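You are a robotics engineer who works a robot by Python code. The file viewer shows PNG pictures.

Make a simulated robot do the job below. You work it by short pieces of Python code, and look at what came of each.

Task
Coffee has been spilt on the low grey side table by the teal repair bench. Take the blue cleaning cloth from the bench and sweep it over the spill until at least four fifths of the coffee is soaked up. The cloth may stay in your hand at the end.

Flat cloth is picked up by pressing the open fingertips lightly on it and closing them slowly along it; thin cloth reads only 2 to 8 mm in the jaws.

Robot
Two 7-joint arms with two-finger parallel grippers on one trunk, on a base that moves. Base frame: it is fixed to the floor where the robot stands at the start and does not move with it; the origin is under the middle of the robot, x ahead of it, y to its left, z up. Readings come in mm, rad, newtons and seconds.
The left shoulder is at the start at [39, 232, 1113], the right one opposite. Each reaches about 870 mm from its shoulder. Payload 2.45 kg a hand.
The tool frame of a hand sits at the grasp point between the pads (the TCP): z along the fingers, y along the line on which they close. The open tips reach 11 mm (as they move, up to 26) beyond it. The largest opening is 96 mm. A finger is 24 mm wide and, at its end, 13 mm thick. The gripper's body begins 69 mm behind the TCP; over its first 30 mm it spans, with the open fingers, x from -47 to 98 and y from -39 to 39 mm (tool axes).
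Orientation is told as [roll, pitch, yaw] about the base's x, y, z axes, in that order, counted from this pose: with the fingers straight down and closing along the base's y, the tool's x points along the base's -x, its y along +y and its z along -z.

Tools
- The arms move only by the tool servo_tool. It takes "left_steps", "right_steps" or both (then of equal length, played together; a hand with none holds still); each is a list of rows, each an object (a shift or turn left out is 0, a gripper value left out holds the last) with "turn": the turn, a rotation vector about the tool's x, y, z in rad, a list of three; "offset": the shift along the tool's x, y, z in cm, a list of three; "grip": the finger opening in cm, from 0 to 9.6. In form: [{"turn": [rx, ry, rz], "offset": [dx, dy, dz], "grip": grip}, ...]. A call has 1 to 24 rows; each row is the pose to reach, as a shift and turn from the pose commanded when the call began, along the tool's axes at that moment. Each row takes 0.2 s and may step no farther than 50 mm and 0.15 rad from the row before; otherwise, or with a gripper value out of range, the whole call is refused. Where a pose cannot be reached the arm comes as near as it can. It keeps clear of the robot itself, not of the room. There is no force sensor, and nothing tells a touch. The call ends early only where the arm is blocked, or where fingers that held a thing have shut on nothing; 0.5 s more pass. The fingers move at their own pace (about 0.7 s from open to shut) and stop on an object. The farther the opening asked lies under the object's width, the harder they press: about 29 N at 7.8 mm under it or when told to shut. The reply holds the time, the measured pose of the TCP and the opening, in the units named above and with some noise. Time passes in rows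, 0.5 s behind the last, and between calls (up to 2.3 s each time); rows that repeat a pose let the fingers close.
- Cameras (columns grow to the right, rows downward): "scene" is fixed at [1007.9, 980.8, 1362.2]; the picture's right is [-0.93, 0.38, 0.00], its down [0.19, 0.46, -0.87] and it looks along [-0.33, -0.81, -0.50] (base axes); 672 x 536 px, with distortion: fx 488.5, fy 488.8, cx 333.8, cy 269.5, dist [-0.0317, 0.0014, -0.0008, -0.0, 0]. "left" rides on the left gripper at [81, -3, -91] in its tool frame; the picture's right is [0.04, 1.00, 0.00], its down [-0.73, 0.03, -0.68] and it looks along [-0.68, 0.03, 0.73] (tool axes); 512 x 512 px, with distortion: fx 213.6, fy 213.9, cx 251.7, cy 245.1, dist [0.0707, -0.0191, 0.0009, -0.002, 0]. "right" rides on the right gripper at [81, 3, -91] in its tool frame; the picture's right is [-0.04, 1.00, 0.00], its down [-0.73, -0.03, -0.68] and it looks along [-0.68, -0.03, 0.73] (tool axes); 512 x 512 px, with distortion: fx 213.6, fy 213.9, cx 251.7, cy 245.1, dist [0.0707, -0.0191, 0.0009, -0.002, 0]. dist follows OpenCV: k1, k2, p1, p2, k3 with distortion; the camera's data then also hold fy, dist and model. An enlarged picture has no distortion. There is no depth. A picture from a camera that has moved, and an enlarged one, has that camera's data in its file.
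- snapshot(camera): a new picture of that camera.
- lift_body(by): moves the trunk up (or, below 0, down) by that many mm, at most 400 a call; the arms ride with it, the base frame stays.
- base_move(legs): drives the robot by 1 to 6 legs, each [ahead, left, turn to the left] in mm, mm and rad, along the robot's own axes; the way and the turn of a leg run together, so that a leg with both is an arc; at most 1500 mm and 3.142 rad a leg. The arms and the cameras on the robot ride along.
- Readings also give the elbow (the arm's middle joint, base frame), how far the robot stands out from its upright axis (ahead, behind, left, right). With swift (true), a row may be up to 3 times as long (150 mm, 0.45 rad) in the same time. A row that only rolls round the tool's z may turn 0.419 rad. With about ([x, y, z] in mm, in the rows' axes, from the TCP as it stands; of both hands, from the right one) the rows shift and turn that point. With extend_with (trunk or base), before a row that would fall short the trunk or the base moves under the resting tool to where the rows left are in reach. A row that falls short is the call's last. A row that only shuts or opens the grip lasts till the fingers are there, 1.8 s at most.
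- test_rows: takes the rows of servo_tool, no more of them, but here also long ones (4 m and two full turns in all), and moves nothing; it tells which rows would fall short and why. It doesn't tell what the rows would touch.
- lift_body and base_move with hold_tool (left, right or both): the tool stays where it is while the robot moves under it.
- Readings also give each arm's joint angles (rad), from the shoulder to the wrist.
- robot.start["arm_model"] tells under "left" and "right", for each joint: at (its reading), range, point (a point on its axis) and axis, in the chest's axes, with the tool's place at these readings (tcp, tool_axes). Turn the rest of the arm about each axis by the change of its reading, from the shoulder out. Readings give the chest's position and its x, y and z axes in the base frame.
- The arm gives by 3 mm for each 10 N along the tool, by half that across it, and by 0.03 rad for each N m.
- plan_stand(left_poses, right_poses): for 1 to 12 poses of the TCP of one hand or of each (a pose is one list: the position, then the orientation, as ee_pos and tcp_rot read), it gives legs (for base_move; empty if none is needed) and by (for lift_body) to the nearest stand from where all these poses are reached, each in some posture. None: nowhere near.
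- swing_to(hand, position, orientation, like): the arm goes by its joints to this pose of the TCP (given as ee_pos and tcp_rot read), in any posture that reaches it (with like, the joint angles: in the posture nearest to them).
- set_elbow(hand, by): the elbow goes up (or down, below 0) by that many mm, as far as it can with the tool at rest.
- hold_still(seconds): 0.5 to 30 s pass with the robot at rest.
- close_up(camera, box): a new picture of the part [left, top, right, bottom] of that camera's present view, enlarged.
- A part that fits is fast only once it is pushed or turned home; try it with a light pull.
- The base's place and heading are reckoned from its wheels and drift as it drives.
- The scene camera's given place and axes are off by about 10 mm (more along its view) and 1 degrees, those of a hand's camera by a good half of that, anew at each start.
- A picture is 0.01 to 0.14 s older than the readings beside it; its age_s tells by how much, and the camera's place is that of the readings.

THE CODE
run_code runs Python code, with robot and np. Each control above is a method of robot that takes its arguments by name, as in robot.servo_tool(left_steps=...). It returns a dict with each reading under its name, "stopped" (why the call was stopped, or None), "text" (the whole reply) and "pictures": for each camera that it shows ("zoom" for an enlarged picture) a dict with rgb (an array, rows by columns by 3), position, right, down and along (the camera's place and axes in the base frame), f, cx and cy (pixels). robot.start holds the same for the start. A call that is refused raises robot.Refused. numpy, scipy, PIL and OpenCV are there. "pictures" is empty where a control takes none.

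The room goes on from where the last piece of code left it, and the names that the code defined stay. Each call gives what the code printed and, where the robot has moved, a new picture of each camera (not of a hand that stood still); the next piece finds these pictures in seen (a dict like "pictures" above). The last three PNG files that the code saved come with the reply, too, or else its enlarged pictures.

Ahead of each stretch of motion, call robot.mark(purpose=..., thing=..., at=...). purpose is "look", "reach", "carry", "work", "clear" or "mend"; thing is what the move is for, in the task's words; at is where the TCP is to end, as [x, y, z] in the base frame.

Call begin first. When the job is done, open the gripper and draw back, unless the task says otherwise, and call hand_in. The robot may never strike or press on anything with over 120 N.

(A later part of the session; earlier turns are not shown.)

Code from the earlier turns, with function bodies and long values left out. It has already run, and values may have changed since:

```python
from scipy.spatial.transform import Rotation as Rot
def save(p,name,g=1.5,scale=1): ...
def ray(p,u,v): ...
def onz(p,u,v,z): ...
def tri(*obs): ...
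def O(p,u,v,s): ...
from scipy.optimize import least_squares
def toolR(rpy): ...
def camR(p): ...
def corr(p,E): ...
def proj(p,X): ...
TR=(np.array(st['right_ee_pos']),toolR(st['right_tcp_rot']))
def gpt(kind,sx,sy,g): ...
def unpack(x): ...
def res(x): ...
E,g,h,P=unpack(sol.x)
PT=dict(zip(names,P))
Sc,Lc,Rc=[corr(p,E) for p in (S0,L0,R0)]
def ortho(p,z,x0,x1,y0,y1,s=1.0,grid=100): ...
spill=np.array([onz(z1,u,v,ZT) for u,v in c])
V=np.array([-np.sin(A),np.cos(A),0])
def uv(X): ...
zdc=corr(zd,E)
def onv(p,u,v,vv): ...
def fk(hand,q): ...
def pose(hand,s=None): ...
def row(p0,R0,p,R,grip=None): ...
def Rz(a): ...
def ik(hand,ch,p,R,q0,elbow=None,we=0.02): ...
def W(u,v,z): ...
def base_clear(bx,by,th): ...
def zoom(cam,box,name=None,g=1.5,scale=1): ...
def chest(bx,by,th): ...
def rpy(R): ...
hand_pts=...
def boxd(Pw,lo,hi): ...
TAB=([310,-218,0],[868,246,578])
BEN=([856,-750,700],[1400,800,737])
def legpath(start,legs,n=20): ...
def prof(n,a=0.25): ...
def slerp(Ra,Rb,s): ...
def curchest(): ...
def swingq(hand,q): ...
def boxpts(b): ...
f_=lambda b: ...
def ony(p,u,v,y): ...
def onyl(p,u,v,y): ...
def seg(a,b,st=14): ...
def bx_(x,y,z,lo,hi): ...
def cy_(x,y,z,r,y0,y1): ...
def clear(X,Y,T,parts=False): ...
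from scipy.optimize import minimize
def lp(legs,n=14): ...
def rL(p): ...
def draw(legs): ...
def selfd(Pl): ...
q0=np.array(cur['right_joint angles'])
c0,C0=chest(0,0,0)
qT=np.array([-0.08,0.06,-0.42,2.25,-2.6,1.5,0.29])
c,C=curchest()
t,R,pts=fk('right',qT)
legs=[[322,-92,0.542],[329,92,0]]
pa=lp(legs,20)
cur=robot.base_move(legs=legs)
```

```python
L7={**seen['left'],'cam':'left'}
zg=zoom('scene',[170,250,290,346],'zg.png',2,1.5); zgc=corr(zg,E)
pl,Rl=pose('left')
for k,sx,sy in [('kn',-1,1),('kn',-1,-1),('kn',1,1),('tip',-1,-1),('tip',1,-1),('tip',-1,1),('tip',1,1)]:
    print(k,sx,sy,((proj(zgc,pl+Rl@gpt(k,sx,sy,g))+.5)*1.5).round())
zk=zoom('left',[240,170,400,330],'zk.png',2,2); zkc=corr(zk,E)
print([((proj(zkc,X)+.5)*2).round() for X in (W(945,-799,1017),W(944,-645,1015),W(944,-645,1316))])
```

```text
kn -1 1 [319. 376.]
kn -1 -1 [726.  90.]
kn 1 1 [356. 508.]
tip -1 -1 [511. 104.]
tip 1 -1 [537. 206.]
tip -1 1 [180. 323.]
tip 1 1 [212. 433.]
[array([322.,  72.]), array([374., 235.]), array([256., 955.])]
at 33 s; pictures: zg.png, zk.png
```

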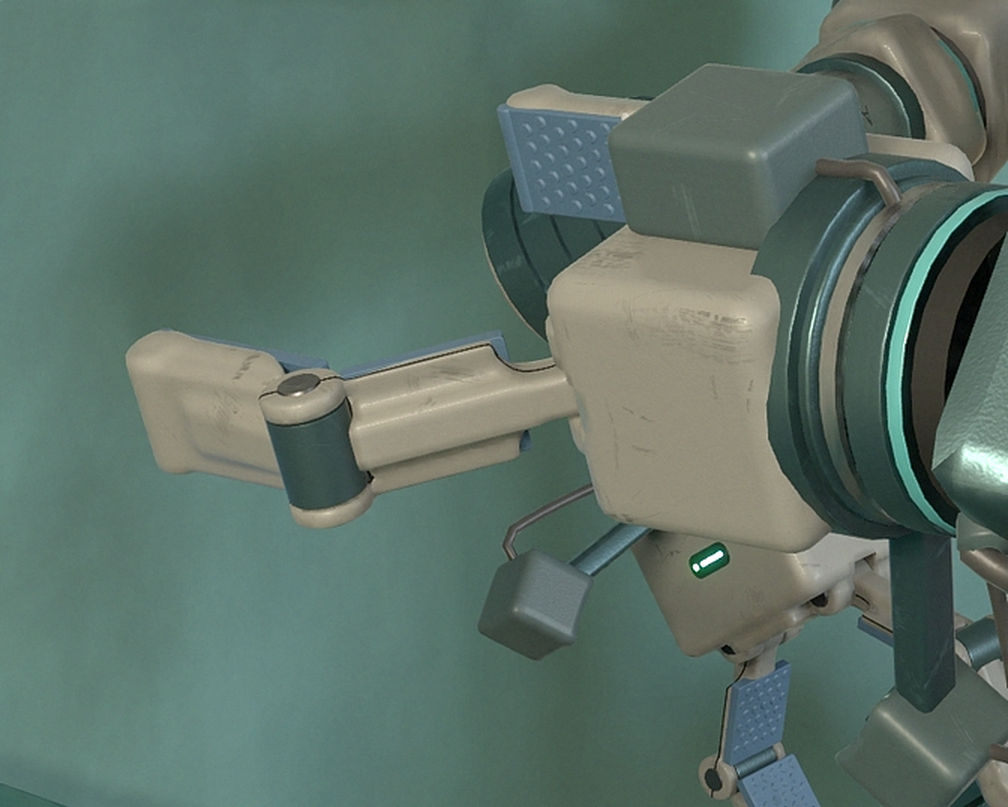

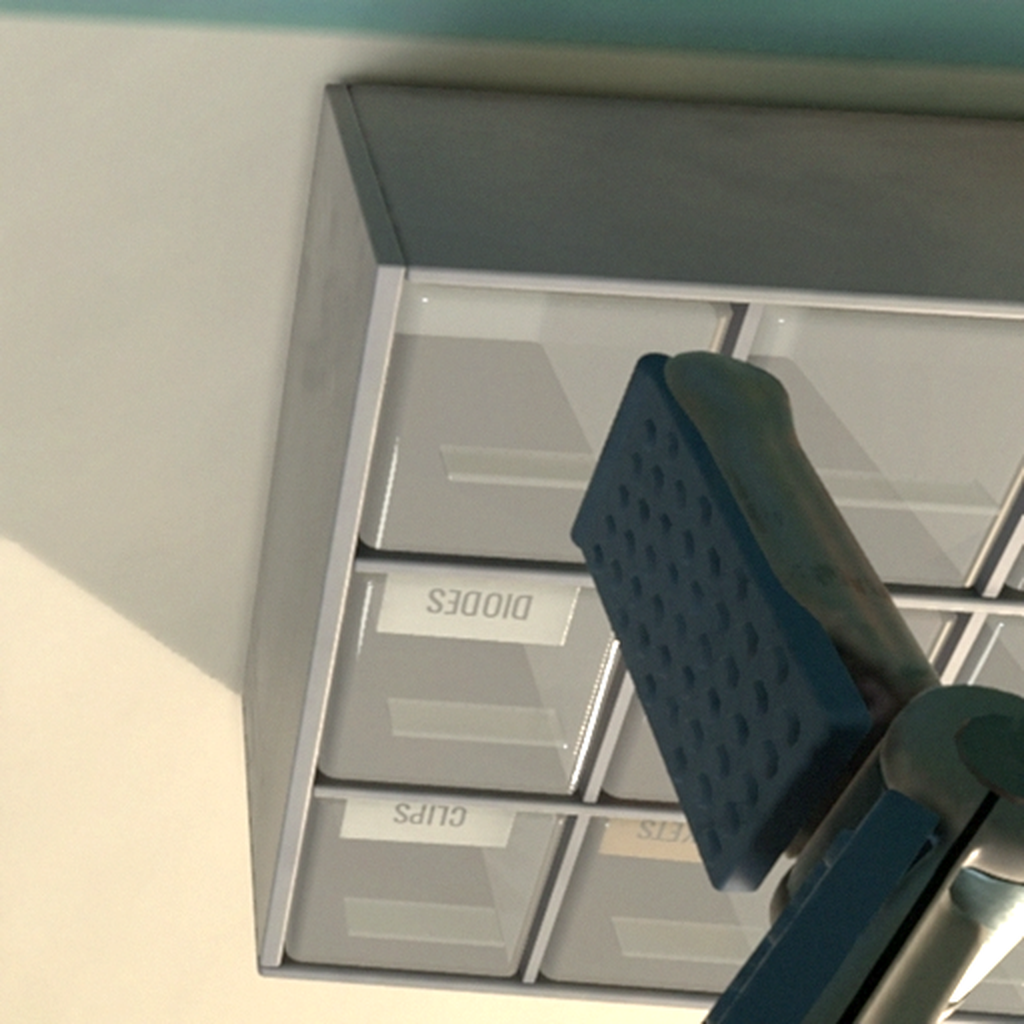

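```python
for a,b in [((378,266),(222,676)),((258,973),(56,86))]:
    X,e=tri(O(zkc,*a,2),O(zdc,*b,1.5)); print(uv(X),X[2],e)
# finger root pivots from the right hand camera
for u,v in [(305,922),(826,920)]:
    o,d=ray(Rc,u/2,v/2); o=TR[1].T@(o-TR[0]); d=TR[1].T@d; print('pivot',[(o+d*(x-o[0])/d[0]).round(1) for x in (13,15)])
X,e=tri(O(zgc,298,384,1.5),O(zgc,298,384,1.5)) if False else (None,None)
CAB=([950,-800,1020],[1400,-622,1320])
def arm_pts(q,ch):
    c,C=ch; t,R,pts=fk('left',q); pw=c+pts@C.T
    f=pw[5]-pw[4]; f/=np.linalg.norm(f); z=(C@R)[:,2]; a=np.cross(f,z); a/=np.linalg.norm(a); b=np.cross(a,z)
    ring=np.array([pw[5]+s*a+45*(np.cos(k)*z+np.sin(k)*b) for s in(-48,0,48) for k in np.arange(0,6.28,.4)])
    return pw,ring,c+(t+hand_pts@R.T)@C.T
def check(PP,q=None,every=2):
    q=np.array(cur['left_joint angles']) if q is None else q
    for i,(p,R) in enumerate(PP):
        q,e,_=ik('left',curchest(),p,R,q); pw,ring,H=arm_pts(q,curchest())
        fa=np.linspace(pw[3],pw[5],8); rad=np.array([75,70,62,52,40,40,45,45])
        if i%every==every-1 or i==len(PP)-1: print(uv(p).round(),round(p[2]),q.round(2),'err',round(e,1),'elb',pw[3].round(),'cab',boxd(np.vstack([ring,H]),*CAB).min().round(),'bench',boxd(H,*BEN).min().round(),(boxd(fa,*BEN)-rad).min().round())
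    return q
YG=-0.77
def bez(P,s):
    P=[np.array(p,float) for p in P]
    while len(P)>1: P=[a+(b-a)*s for a,b in zip(P,P[1:])]
    return P[0]
Rg=toolR([0,-0.06,YG]); hover=W(960,-580,768)
w0=pl-206*Rl[:,2]; w1=hover-206*Rg[:,2]
PL=[]
for s in prof(16,0.3):
    R=slerp(Rl,Rg,s); PL.append((w0+(w1-w0)*s+206*R[:,2],R))
q=check(PL); check([(W(962,-587,747),Rg),(W(962,-586,763),Rg)],q,1)
ls=[row(pl,Rl,p,R,8.4 if i>9 else None) for i,(p,R) in enumerate(PL)]
print(robot.test_rows(left_steps=ls+[row(pl,Rl,W(962,-588,745),Rg)])['text'])
```

```text
[ 946.723 -638.594] 1019.8148484791291 [2.1, 2.1]
[ 945.833 -638.835] 1317.5184012878653 [1.4, 1.4]
pivot [array([ 13. , -24.5, -70.9]), array([ 15. , -23.8, -71.1])]
pivot [array([ 13. ,  24.8, -70.9]), array([ 15. ,  23.8, -71.1])]
[ 883. -411.] 932 [ 1.    0.72 -0.18  1.82  1.92 -1.28 -0.67] err 0.0 elb [559. 402. 779.] cab 210.0 bench 122.0 88.0
[ 893. -444.] 903 [ 1.08  0.69 -0.32  1.79  1.78 -1.3  -0.61] err 0.0 elb [582. 401. 789.] cab 196.0 bench 110.0 79.0
[ 908. -486.] 860 [ 1.22  0.62 -0.51  1.71  1.59 -1.38 -0.53] err 0.0 elb [623. 393. 806.] cab 186.0 bench 98.0 69.0
[ 923. -520.] 822 [ 1.34  0.52 -0.69  1.58  1.43 -1.48 -0.47] err 0.0 elb [667. 377. 826.] cab 163.0 bench 68.0 64.0
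[ 937. -545.] 793 [ 1.47  0.39 -0.84  1.41  1.3  -1.59 -0.43] err 0.0 elb [711. 352. 851.] cab 124.0 bench 40.0 71.0
[ 950. -565.] 775 [ 1.58  0.25 -0.97  1.19  1.21 -1.69 -0.44] err 0.0 elb [753. 317. 880.] cab 62.0 bench 24.0 90.0
[ 957. -576.] 769 [ 1.66  0.14 -1.05  1.    1.16 -1.75 -0.47] err 0.0 elb [779. 285. 902.] cab 27.0 bench 20.0 110.0
[ 960. -580.] 768 [ 1.68  0.09 -1.08  0.92  1.15 -1.76 -0.49] err 0.0 elb [787. 271. 910.] cab 19.0 bench 19.0 119.0
[ 962. -587.] 747 [ 1.66  0.07 -1.09  0.87  1.13 -1.72 -0.51] err 0.0 elb [790. 263. 903.] cab 31.0 bench 0.0 114.0
[ 962. -586.] 763 [ 1.68  0.07 -1.08  0.88  1.14 -1.75 -0.51] err 0.0 elb [791. 264. 910.] cab 21.0 bench 14.0 120.0
every row is in reach
at 33 s; pictures: scene
```

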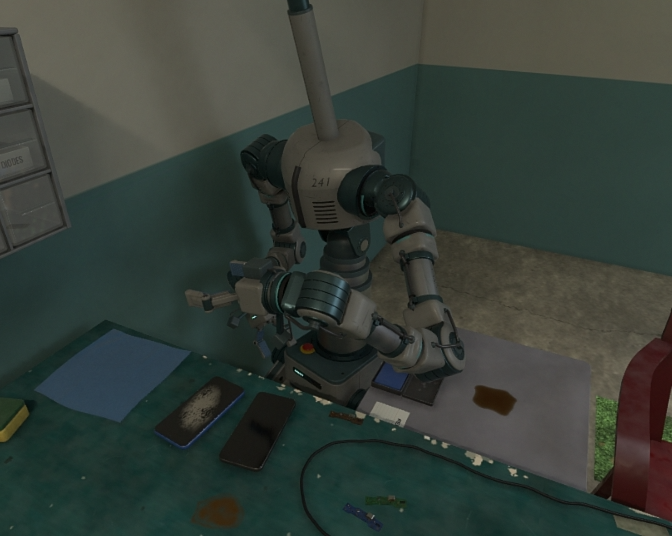

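```python
CAB=([945,-800,1018],[1400,-632,1320])
def ext(w): return 11+(np.sqrt(50.5**2-(w/2+13-24.3)**2)-np.sqrt(50.5**2-36.7**2))*15.3/15.8
Rg=toolR([0,-0.04,YG]); hover=W(960,-578,772); w1=hover-206*Rg[:,2]
PL=[]
for s in prof(16,0.3):
    R=slerp(Rl,Rg,s); PL.append((w0+(w1-w0)*s+206*R[:,2],R))
check(PL[-4:])
ls=[row(pl,Rl,p,R,8.4 if i>9 else None) for i,(p,R) in enumerate(PL)]
robot.mark(purpose='reach',thing='blue cleaning cloth',at=[float(x) for x in W(962,-588,753).round()])
cur=robot.servo_tool(left_steps=ls); print(cur['stopped'],cur['text']); print(hover)
CMD=(hover.copy(),Rg.copy())
zg=zoom('scene',[40,290,200,418],'zg.png',2,1.5); zgc=corr(zg,E)
zg2=zoom('scene',[0,150,280,374],'zg2.png',2,1.5)
L8=robot.snapshot(camera='left')['pictures']['left']; L8['cam']='left'; save(L8,'l8.png',1.5,2)
pl,Rl=pose('left'); print([(k,((proj(corr(L8,E),PT[k])+.5)*2).round()) for k in ('c1','c2','c3','c4','bcorner','b2')])
```

```text
[ 957. -575.] 773 [ 1.65  0.12 -1.02  0.98  1.12 -1.78 -0.48] err 0.0 elb [781. 280. 901.] cab 27.0 bench 23.0 110.0
[ 960. -578.] 772 [ 1.68  0.08 -1.04  0.91  1.11 -1.8  -0.5 ] err 0.0 elb [789. 267. 910.] cab 14.0 bench 24.0 119.0
None time: 37.0
left_ee_pos: [1101.0, 206.6, 773.6]
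left_tcp_rot: [0.0, -0.044, -0.769]
left_width: 84.2
left_joint angles: [1.698, 0.103, -1.08, 0.942, 1.159, -1.792, -0.473]
left_elbow: [786.6, 274.3, 913.0]
right_ee_pos: [754.5, 7.4, 546.0]
right_tcp_rot: [-0.726, 0.172, -2.592]
right_width: 96.0
right_joint angles: [-0.077, 0.096, -0.438, 2.271, -2.588, 1.485, 0.325]
right_elbow: [601.8, -360.6, 632.4]
left joints allow a turn about the tool's z of: [2.443, -3.665]
trunk travel left (down, up): [-133.0, 434.0]
robot x, y, heading: [510.1, -123.1, 0.446]
stands out: [739.0, 296.0, 323.0, 322.0]
chest position: [569.6, -98.3, 963.8]
chest axes: [[0.8594, 0.4127, -0.302], [-0.4328, 0.9015, 0.0001], [0.2723, 0.1306, 0.9533]]
[1101.276  207.064  772.   ]
[('c1', array([333., 598.])), ('c2', array([ 90., 126.])), ('c3', array([995., 167.])), ('c4', array([691., 608.])), ('bcorner', array([316., 631.])), ('b2', array([608., 644.]))]
at 37 s; pictures: scene, left, zg.png, zg2.png, l8.png
```

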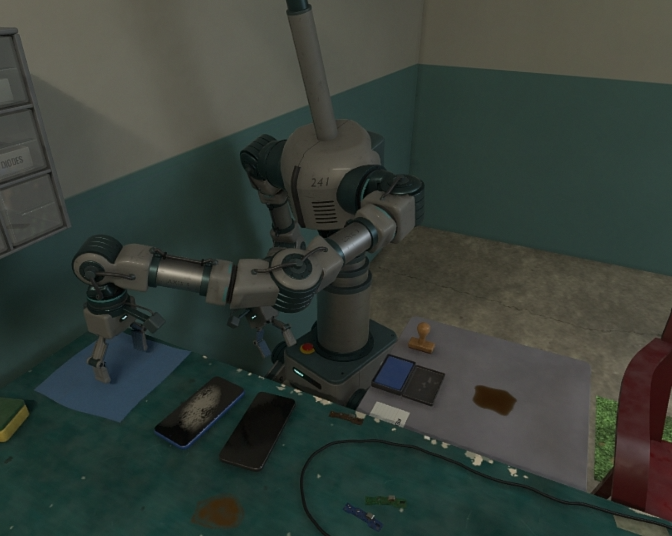

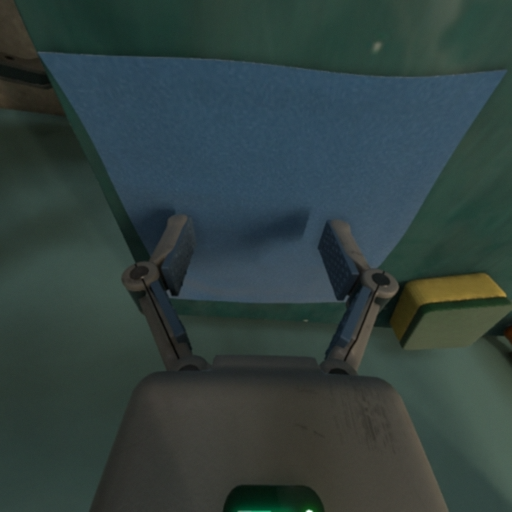

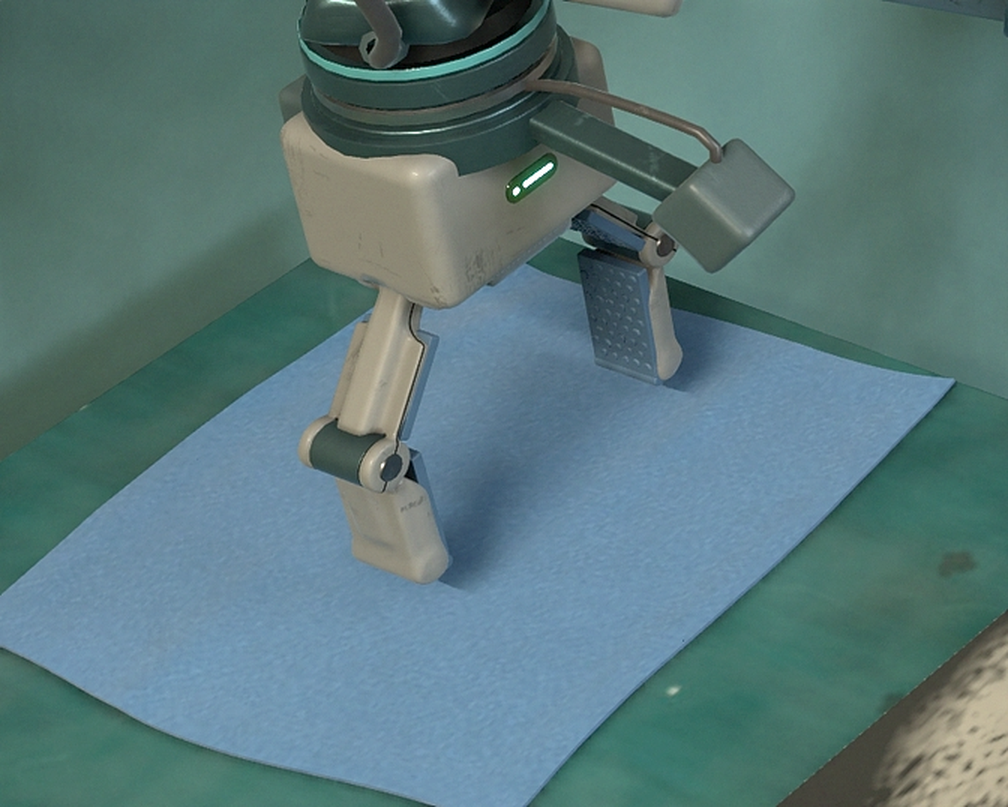

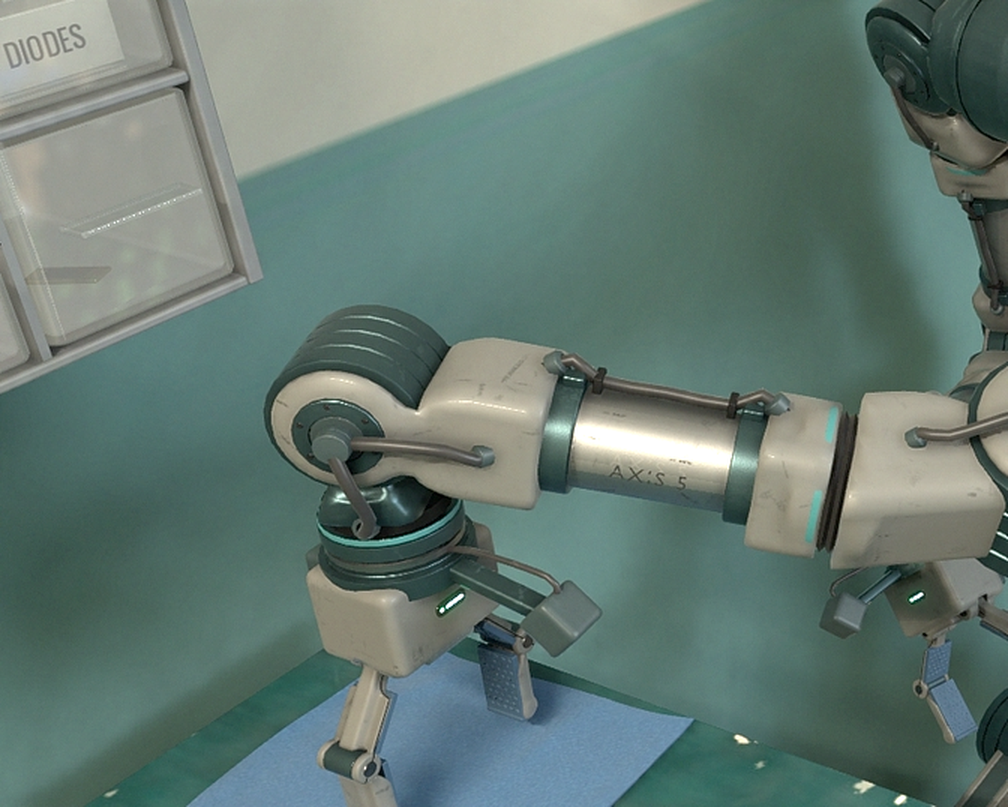

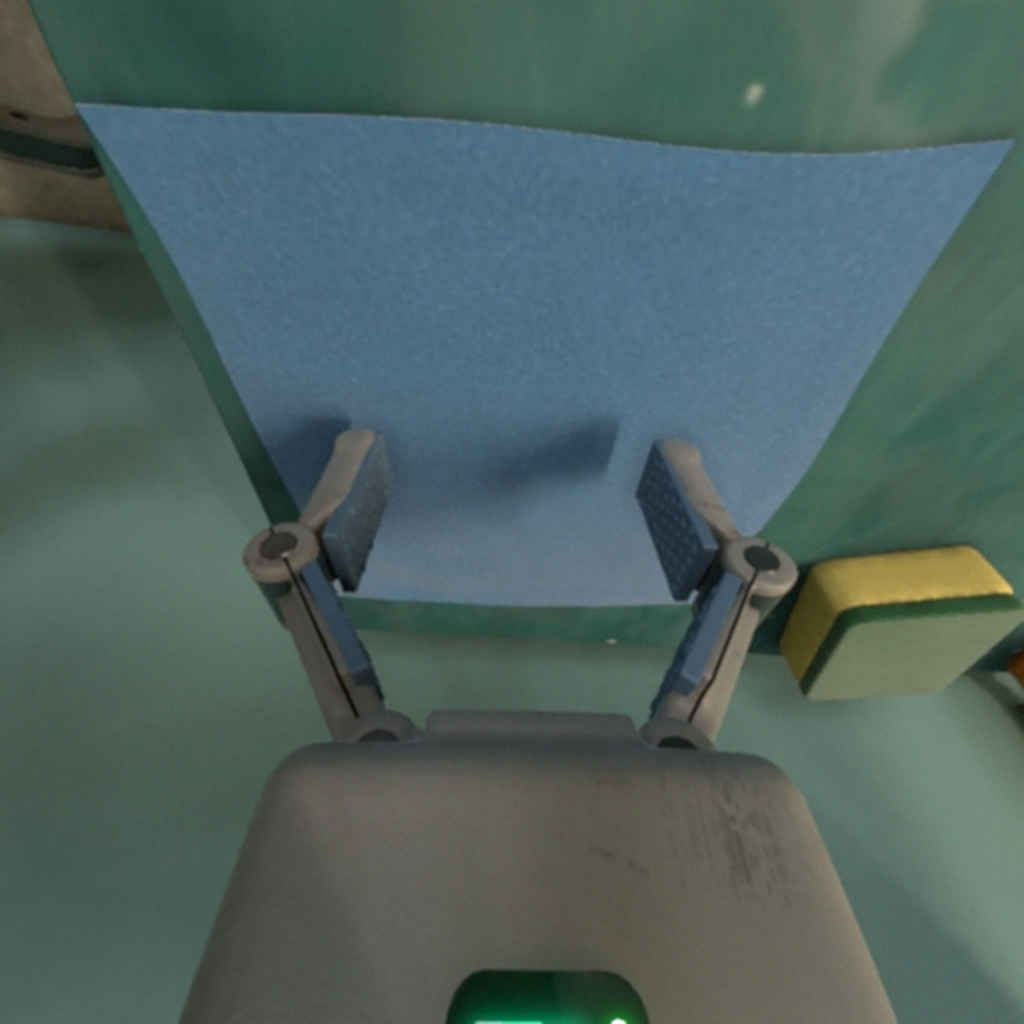

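```python
L8c=corr(L8,E); w=84.2; de=ext(w)-11; dy=(96-w)/2
def gp2(k,sx,sy): return gpt(k,sx,sy,g)+[0,-sy*dy,de]
def rr(x,ws=1,wl=1):
    D=Rot.from_rotvec(x[3:]).as_matrix(); r=[]
    for k,(u,v) in {'c2':(75,103),'c3':(1015,140),'b1':(754,94),'b2':(611,641)}.items():
        r+=list(wl*((proj(L8c,D.T@(PT[k]-pl-x[:3])+pl)+.5)*2-.5-[u,v])/2)
    for (k,sx,sy),(u,v) in {('tip',-1,-1):(596,364),('tip',1,-1):(659,385),('kn',1,1):(391,467),('kn',1,-1):(665,246)}.items():
        r+=list(ws*((proj(zgc,pl+x[:3]+D@Rl@gp2(k,sx,sy))+.5)*1.5-.5-[u,v])/2)
    return np.r_[r,x[3:]/0.008,x[:3]/30]
for ws in (1,0):
    s=least_squares(rr,np.zeros(6),args=(ws,)); print(s.x,uv(s.x[:3]),np.abs(s.fun).max())
print(ext(w),[round(ext(a),1) for a in range(84,-1,-12)])
```

```text
[ 2.708 -3.263 -0.49  -0.    -0.001 -0.006] [-0.149 -4.238] 1.3159149349589825
[ 2.858 -3.072 -0.712 -0.002 -0.    -0.006] [ 0.091 -4.195] 0.7367456555795544
16.161949118934544 [np.float64(16.2), np.float64(20.1), np.float64(22.8), np.float64(24.7), np.float64(25.9), np.float64(26.3), np.float64(26.0), np.float64(25.1)]
at 37 s; pictures: none, as the robot has not moved
```

```python
CMD=(pl.copy(),Rl.copy())
def go(PP,grips=None):
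    global cur,CMD
    rows=[row(*CMD,p,R,None if grips is None else grips[i]) for i,(p,R) in enumerate(PP)]
    cur=robot.servo_tool(left_steps=rows); CMD=(np.array(PP[-1][0],float),PP[-1][1])
    p=np.array(cur['left_ee_pos'])
    print('stopped',cur['stopped'],'t',cur['time'],'uv',uv(p),'z',p[2],'meas-cmd',p-CMD[0],'rot',cur['left_tcp_rot'],'w',cur['left_width'],'\n q',cur['left_joint angles'],'elbow',cur['left_elbow'],'chest',cur['chest position'])
    if cur['stopped']: print(cur['text']); CMD=pose('left')
tgt=W(963,-584,754.0)
P_=[CMD[0],tgt+[0,0,10],tgt]
robot.mark(purpose='reach',thing='blue cleaning cloth',at=[float(x) for x in tgt.round()])
go([(bez(P_,s),slerp(CMD[1],toolR([0,-0.03,YG]),s)) for s in (0.25,0.55,0.78,0.92,1)])
zg=zoom('scene',[70,325,180,413],'zg.png',2,1.5)
```

```text
stopped None t 38.3 uv [ 962.983 -583.557] z 757.9 meas-cmd [-0.307  0.32   3.9  ] rot [0.0, -0.022, -0.768] w 84.4 
 q [1.691, 0.063, -1.1, 0.867, 1.134, -1.766, -0.503] elbow [791.5, 262.9, 912.3] chest [568.6, -98.4, 965.7]
at 38 s; pictures: scene, left, zg.png
```

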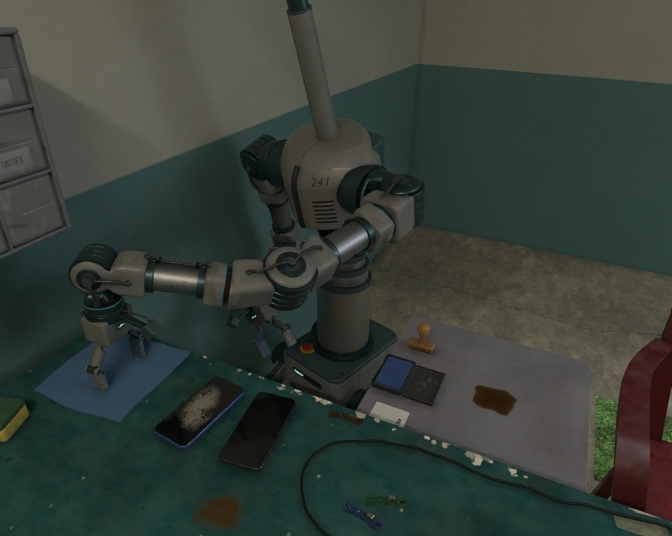

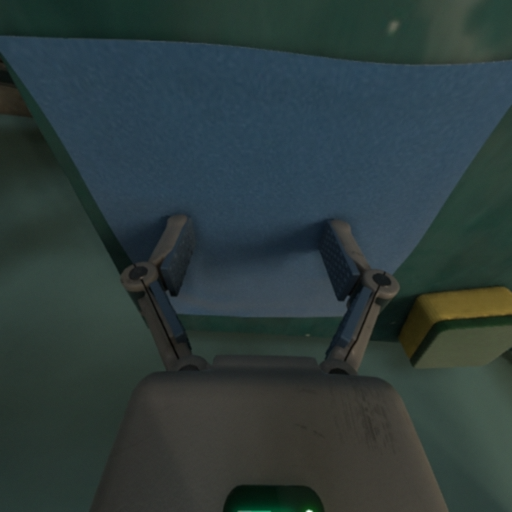

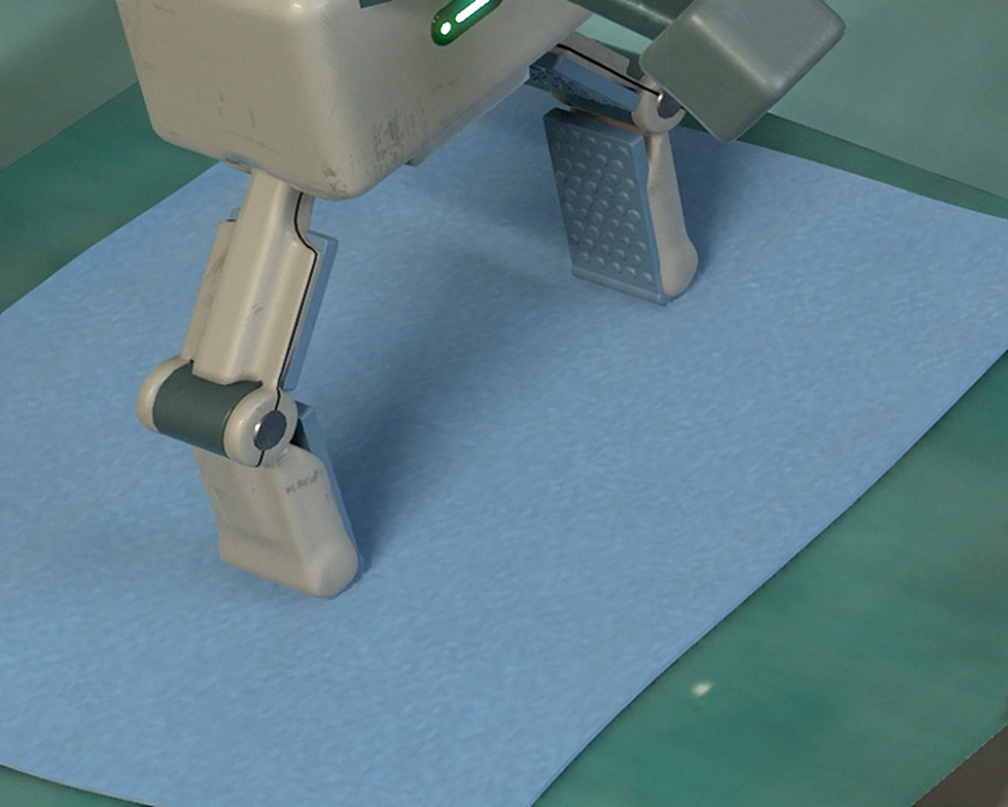

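```python
ws_=list(np.linspace(84,0,17)[1:])+[0]
PP=[]; prev=84
for i,w in enumerate(ws_):
    wm=(w*0.7+prev*0.3); prev=w
    PP.append((tgt+[0,0,ext(wm)-ext(84)+min(0.7,0.2*i)],CMD[1]))
robot.mark(purpose='reach',thing='blue cleaning cloth',at=[float(x) for x in PP[-1][0].round()])
go(PP,[w/10 for w in ws_])
zg=zoom('scene',[40,300,200,428],'zg.png',2,1.5)
```

```text
stopped None t 52.3 uv [ 962.542 -584.503] z 766.8 meas-cmd [-0.007 -0.68   3.266] rot [0.005, -0.023, -0.768] w 6.7 
 q [1.705, 0.063, -1.093, 0.871, 1.134, -1.778, -0.503] elbow [791.2, 262.8, 917.1] chest [568.5, -98.6, 965.6]
at 52 s; pictures: scene, left, zg.png
```

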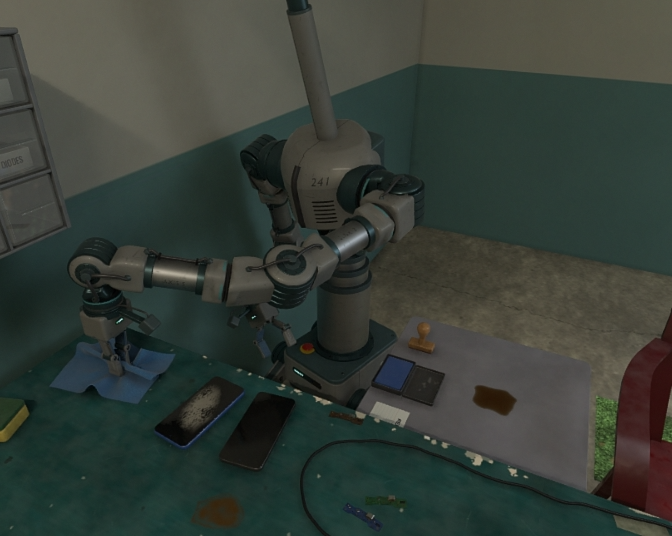

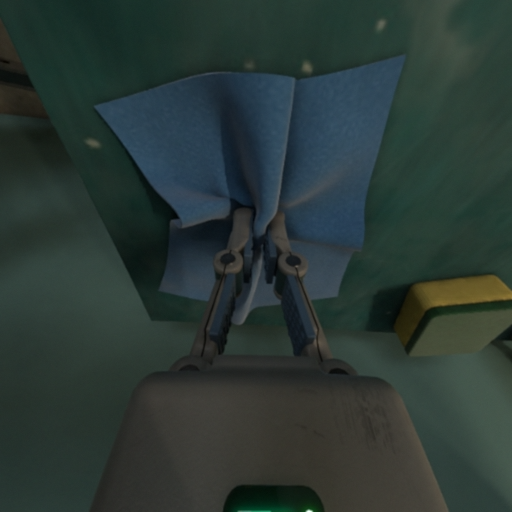

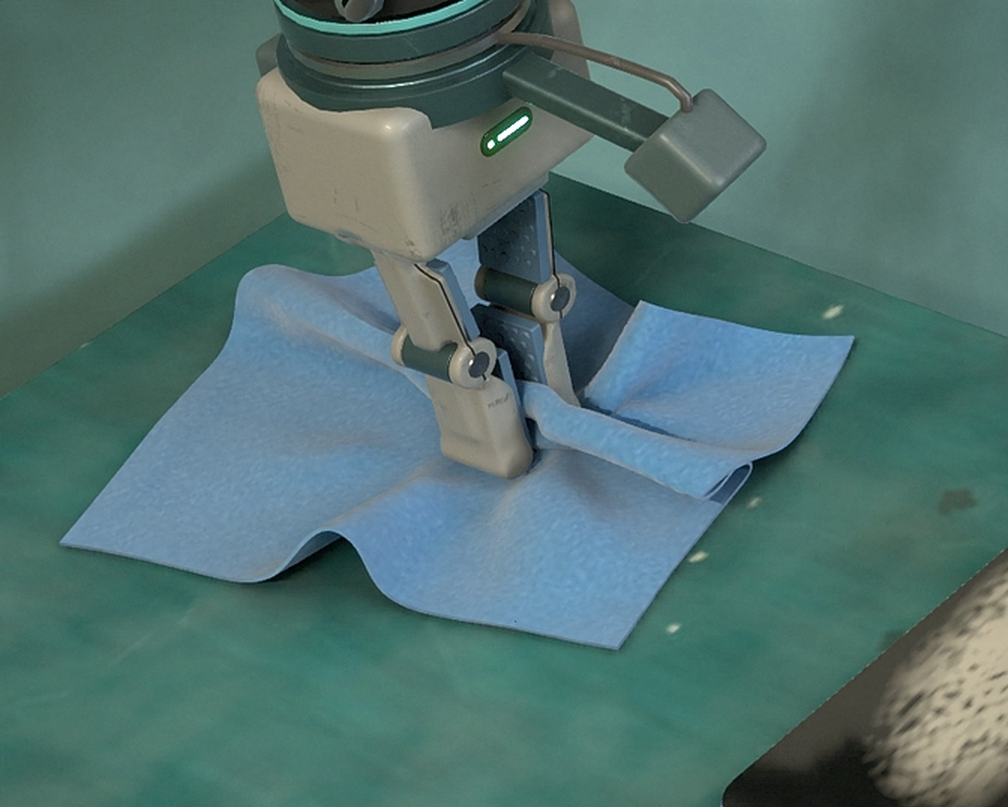

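```python
from scipy.interpolate import CubicSpline
def spline(WP,n,a=0.25):
    WP=np.array(WP,float); d=np.r_[0,np.cumsum(np.linalg.norm(np.diff(WP[:,:3],axis=0),axis=1))]
    cs=CubicSpline(d,WP,bc_type='natural'); return cs(prof(n,a)*d[-1]),d[-1]
def toPP(A_): return [(W(*a[:3]),toolR([0,a[4] if len(a)>4 else 0,a[3]])) for a in A_]
u0,v0=uv(CMD[0])
WP=[(u0,v0,CMD[0][2],YG,-0.03),(905,-555,805,-0.72,-0.03),(810,-450,845,-0.45,0),(755,-230,835,0.05,0),(690,-30,800,0.5,0),(610,52,750,0.73,0)]
A_,Ln=spline(WP,24); print(Ln); PP=toPP(A_)
print(max(np.linalg.norm(a[0]-b[0]) for a,b in zip(PP,PP[1:])))
q=check(PP)
WPP=toPP([(610,52,606,0.73),(540,52,606,0.73),(470,52,606,0.73),(470,25,606,0.73),(610,25,606,.73),(610,80,606,.73),(470,80,606,.73)])
check(WPP,q,1)
print(robot.test_rows(left_steps=[row(*CMD,p,R) for p,R in PP[1::2]+WPP])['text'])
```

```text
789.286983446631
45.61049718885707
[ 952. -579.] 772 [ 1.69  0.09 -1.08  0.94  1.15 -1.79 -0.47] err 0.0 elb [787. 268. 912.] cab 20.0 bench 24.0 122.0
[ 919. -563.] 796 [ 1.66  0.18 -1.05  1.19  1.18 -1.89 -0.3 ] err 0.0 elb [770. 295. 905.] cab 38.0 bench 48.0 113.0
[ 865. -523.] 826 [ 1.65  0.33 -1.03  1.53  1.31 -2.   -0.01] err 0.0 elb [741. 336. 903.] cab 83.0 bench 78.0 109.0
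[ 812. -454.] 844 [ 1.69  0.55 -1.07  1.86  1.53 -2.    0.35] err 0.0 elb [687. 389. 921.] cab 158.0 bench 96.0 127.0
[ 781. -374.] 847 [ 1.66  0.79 -1.02  2.09  1.64 -1.99  0.56] err 0.0 elb [615. 431. 923.] cab 242.0 bench 101.0 141.0
[ 764. -287.] 841 [ 1.59  1.09 -0.95  2.24  1.71 -1.94  0.62] err 0.0 elb [516. 457. 929.] cab 332.0 bench 101.0 179.0
[ 750. -198.] 832 [ 1.52  1.44 -0.93  2.31  1.74 -1.82  0.55] err 0.0 elb [401. 451. 956.] cab 421.0 bench 104.0 260.0
[ 728. -111.] 821 [ 1.5   1.78 -1.01  2.31  1.76 -1.66  0.42] err 0.0 elb [301. 408. 995.] cab 507.0 bench 117.0 273.0
[693. -35.] 802 [ 1.51  2.05 -1.18  2.29  1.74 -1.51  0.31] err 0.0 elb [ 235.  349. 1021.] cab 584.0 bench 147.0 272.0
[650.  16.] 775 [ 1.53  2.25 -1.35  2.29  1.7  -1.4   0.23] err 0.0 elb [ 197.  297. 1033.] cab 648.0 bench 189.0 275.0
[620.  43.] 756 [ 1.55  2.35 -1.46  2.28  1.67 -1.33  0.19] err 0.0 elb [ 181.  267. 1036.] cab 686.0 bench 208.0 282.0
[610.  52.] 750 [ 1.55  2.38 -1.5   2.27  1.65 -1.31  0.17] err 0.0 elb [ 176.  257. 1036.] cab 699.0 bench 215.0 285.0
[610.  52.] 606 [ 1.58  2.18 -1.96  2.16  1.34 -0.96  0.3 ] err 0.0 elb [ 201.  312. 1001.] cab 723.0 bench 199.0 212.0
[540.  52.] 606 [ 1.53  2.35 -2.05  2.26  1.27 -0.87  0.23] err 0.0 elb [ 175.  260. 1024.] cab 755.0 bench 269.0 280.0
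[470.  52.] 606 [ 1.48  2.52 -2.15  2.31  1.23 -0.76  0.11] err 0.0 elb [ 160.  205. 1048.] cab 792.0 bench 339.0 348.0
[470.  25.] 606 [ 1.51  2.54 -2.18  2.39  1.13 -0.8   0.22] err 0.0 elb [ 157.  199. 1042.] cab 771.0 bench 339.0 348.0
[610.  25.] 606 [ 1.63  2.17 -2.    2.23  1.27 -1.    0.4 ] err 0.0 elb [200. 313. 991.] cab 701.0 bench 199.0 212.0
[610.  80.] 606 [ 1.64  2.2  -1.98  2.08  1.39 -0.98  0.18] err 0.0 elb [195. 304. 992.] cab 748.0 bench 199.0 212.0
[470.  80.] 606 [ 1.54  2.55 -2.13  2.22  1.32 -0.82 -0.03] err 0.0 elb [ 154.  195. 1035.] cab 815.0 bench 339.0 348.0
every row is in reach
at 52 s; pictures: scene
```

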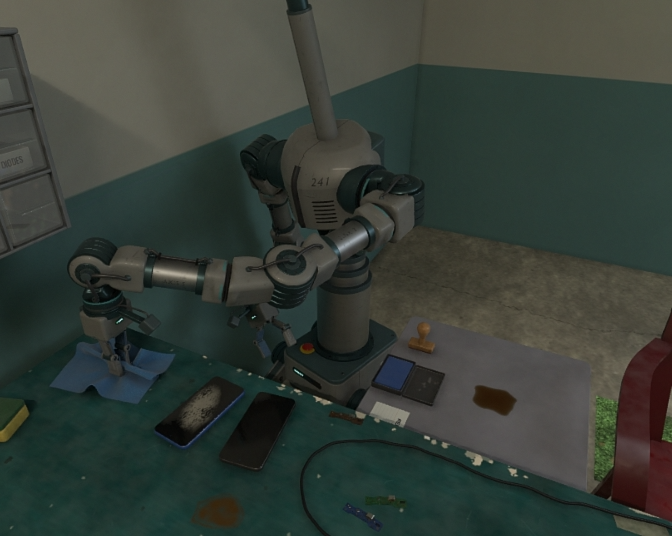

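```python
WP=[(u0,v0,CMD[0][2],YG,-0.03),(948,-574,782,YG,-0.03),(900,-548,812,-0.72,-0.03),(810,-450,848,-0.45,0),(760,-230,835,0.05,0),(695,-30,795,0.5,0),(620,55,745,0.73,0)]
A_,Ln=spline(WP,24); PP=toPP(A_); print(max(np.linalg.norm(a[0]-b[0]) for a,b in zip(PP,PP[1:])),A_[:5])
robot.mark(purpose='carry',thing='blue cleaning cloth',at=[float(x) for x in PP[-1][0].round()])
go(PP)
zg=zoom('scene',[380,250,620,442],'zg.png',1.8,1.5)
```

```text
45.59246835097941 [[ 960.983 -582.577  766.266   -0.77    -0.03 ]
 [ 954.798 -578.316  774.321   -0.771   -0.03 ]
 [ 943.272 -571.276  786.441   -0.768   -0.03 ]
 [ 924.067 -561.233  799.854   -0.753   -0.031]
 [ 897.318 -546.33   813.246   -0.716   -0.03 ]]
stopped None t 58.1 uv [619.924  54.656] z 748.6 meas-cmd [ 0.172 -0.308  3.6  ] rot [0.001, 0.002, 0.729] w 2.5 
 q [1.878, 2.349, -1.581, 2.258, 1.562, -1.567, 0.19] elbow [169.0, 262.4, 959.7] chest [565.9, -95.9, 965.0]
at 59 s; pictures: scene, left, zg.png
```

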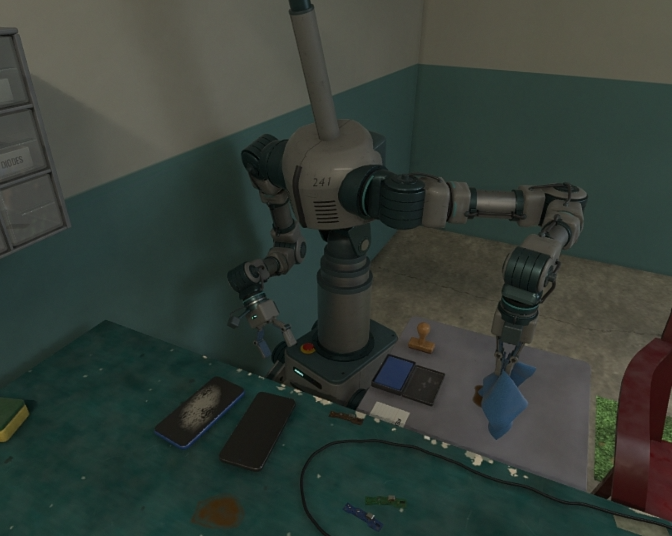

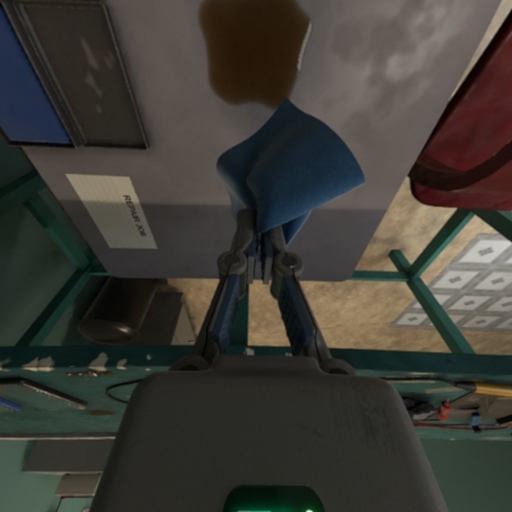

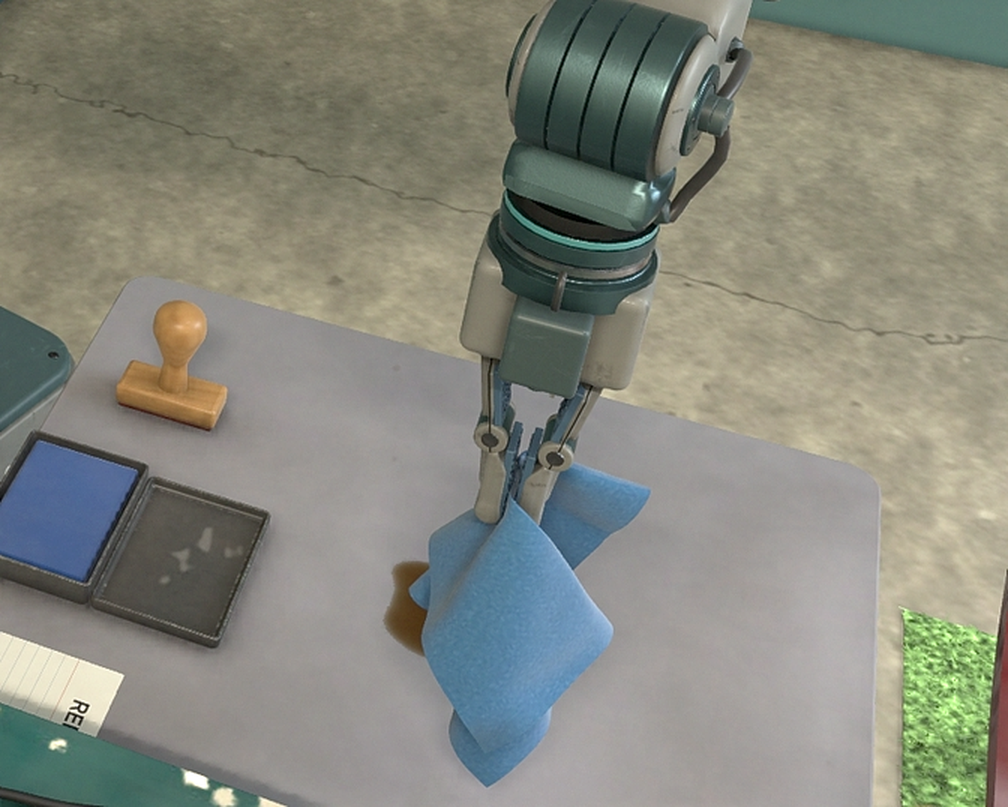

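```python
L9c=corr({**seen['left'],'cam':'left'},E)
off=np.mean([uv(onz(L9c,u,v,578.3))-uv(PT[k]) for k,(u,v) in {'cardA':(65.5,173.5),'cardB':(130,177),'cardC':(157,249),'cardD':(108,247)}.items()],0); print('odometry - true',off, uv(spill).min(0),uv(spill).max(0))
CMD=(CMD[0]+[0,0,3.0],CMD[1]); u0,v0=uv(CMD[0]); vc=48+off[1]; uc=542+off[0]
WP=[(u0,v0,CMD[0][2],.73),(u0-4,v0,700,.73),(uc+45,vc,650,.73),(uc-5,vc,620,.73),(uc-45,vc,615,.73),(uc-85,vc,615,.73)]
A_,Ln=spline(WP,14,0.2); A_[:,2]=np.maximum(A_[:,2],614.5)
B_=[(uc-85+175*s,vc,614.5,.73) for s in prof(10,0.3)]
PP=toPP(list(A_)+B_)
txt=robot.test_rows(left_steps=[row(*CMD,p,R) for p,R in PP])['text']; print(txt)
if txt.startswith('every') and np.abs(off).max()<15:
    robot.mark(purpose='work',thing='spilt coffee, swept with the blue cleaning cloth',at=[float(x) for x in PP[-1][0].round()])
    go(PP)
    zg=zoom('scene',[400,320,600,480],'zg.png',1.8,1.5)
```

```text
odometry - true [-0.889  1.026] [505.628   3.736] [580.513  92.047]
every row is in reach
stopped None t 64.0 uv [630.715  50.532] z 614.2 meas-cmd [-1.298  0.861 -0.3  ] rot [0.003, 0.001, 0.729] w 2.5 
 q [1.196, 2.108, -1.696, 2.164, 1.44, -0.789, 0.37] elbow [240.7, 346.4, 1048.8] chest [566.7, -96.3, 964.7]
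at 64 s; pictures: scene, left, zg.png
```

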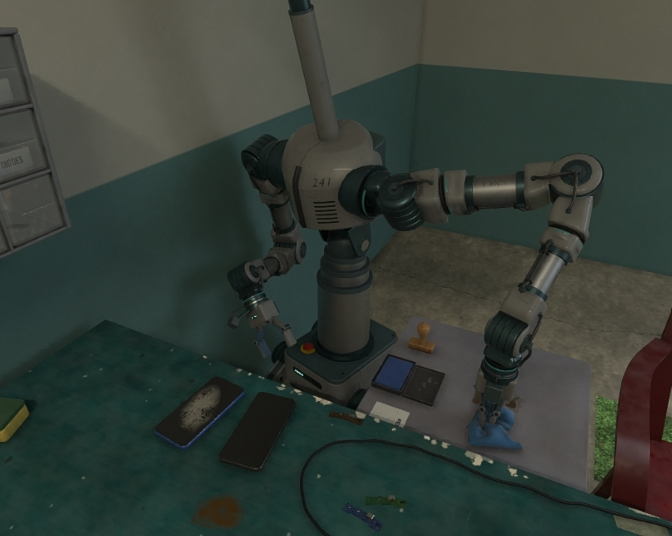

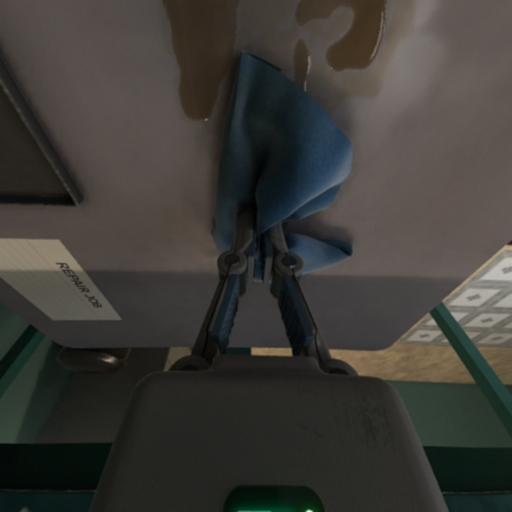

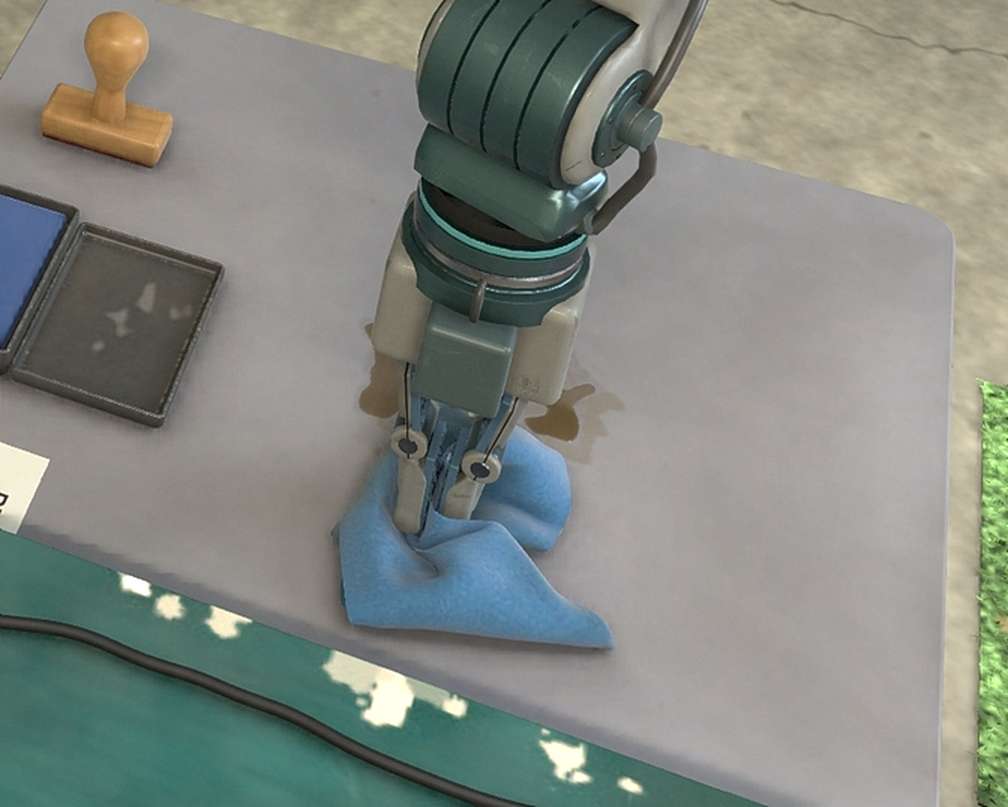

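```python
Lq=corr({**seen['left'],'cam':'left'},E)
print([uv(onz(Lq,u,v,578.3)).round().tolist() for u,v in [(165,3),(238,3),(195,119),(385,10),(350,70),(82,203),(0,50)]])
u0,v0=uv(CMD[0]); z=610.5
WP=[(u0,v0,614.5,.73),(605,24,611.5,.73),(560,15,z,.73),(505,15,z,.73),(468,24,z,.73),(456,50,z,.73),(472,74,z,.73),(510,80,z,.73),(570,80,z,.73),(650,78,z,.73)]
A_,Ln=spline(WP,24,0.12); PP=toPP(A_)
txt=robot.test_rows(left_steps=[row(*CMD,p,R) for p,R in PP])['text']; print(Ln,txt)
if txt.startswith('every'):
    robot.mark(purpose='work',thing='spilt coffee, swept with the blue cleaning cloth',at=[float(x) for x in PP[-1][0].round()])
    go(PP)
    zg=zoom('scene',[400,320,600,480],'zg.png',1.8,1.5)
    Lq=robot.snapshot(camera='left')['pictures']['left']; Lq['cam']='left'; save(Lq,'lq.png',1.8,2)
```

```text
[[532.0, 7.0], [531.0, 36.0], [571.0, 12.0], [531.0, 94.0], [549.0, 87.0], [627.0, -72.0], [549.0, -68.0]]
411.24815140455877 every row is in reach
stopped None t 69.2 uv [650.869  78.113] z 611.5 meas-cmd [0.573 0.662 1.   ] rot [0.003, 0.001, 0.729] w 2.5 
 q [0.794, 2.066, -1.457, 2.039, 1.651, -0.592, 0.246] elbow [288.8, 375.8, 1081.4] chest [566.3, -96.4, 966.2]
at 69 s; pictures: scene, left, zg.png, lq.png
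```

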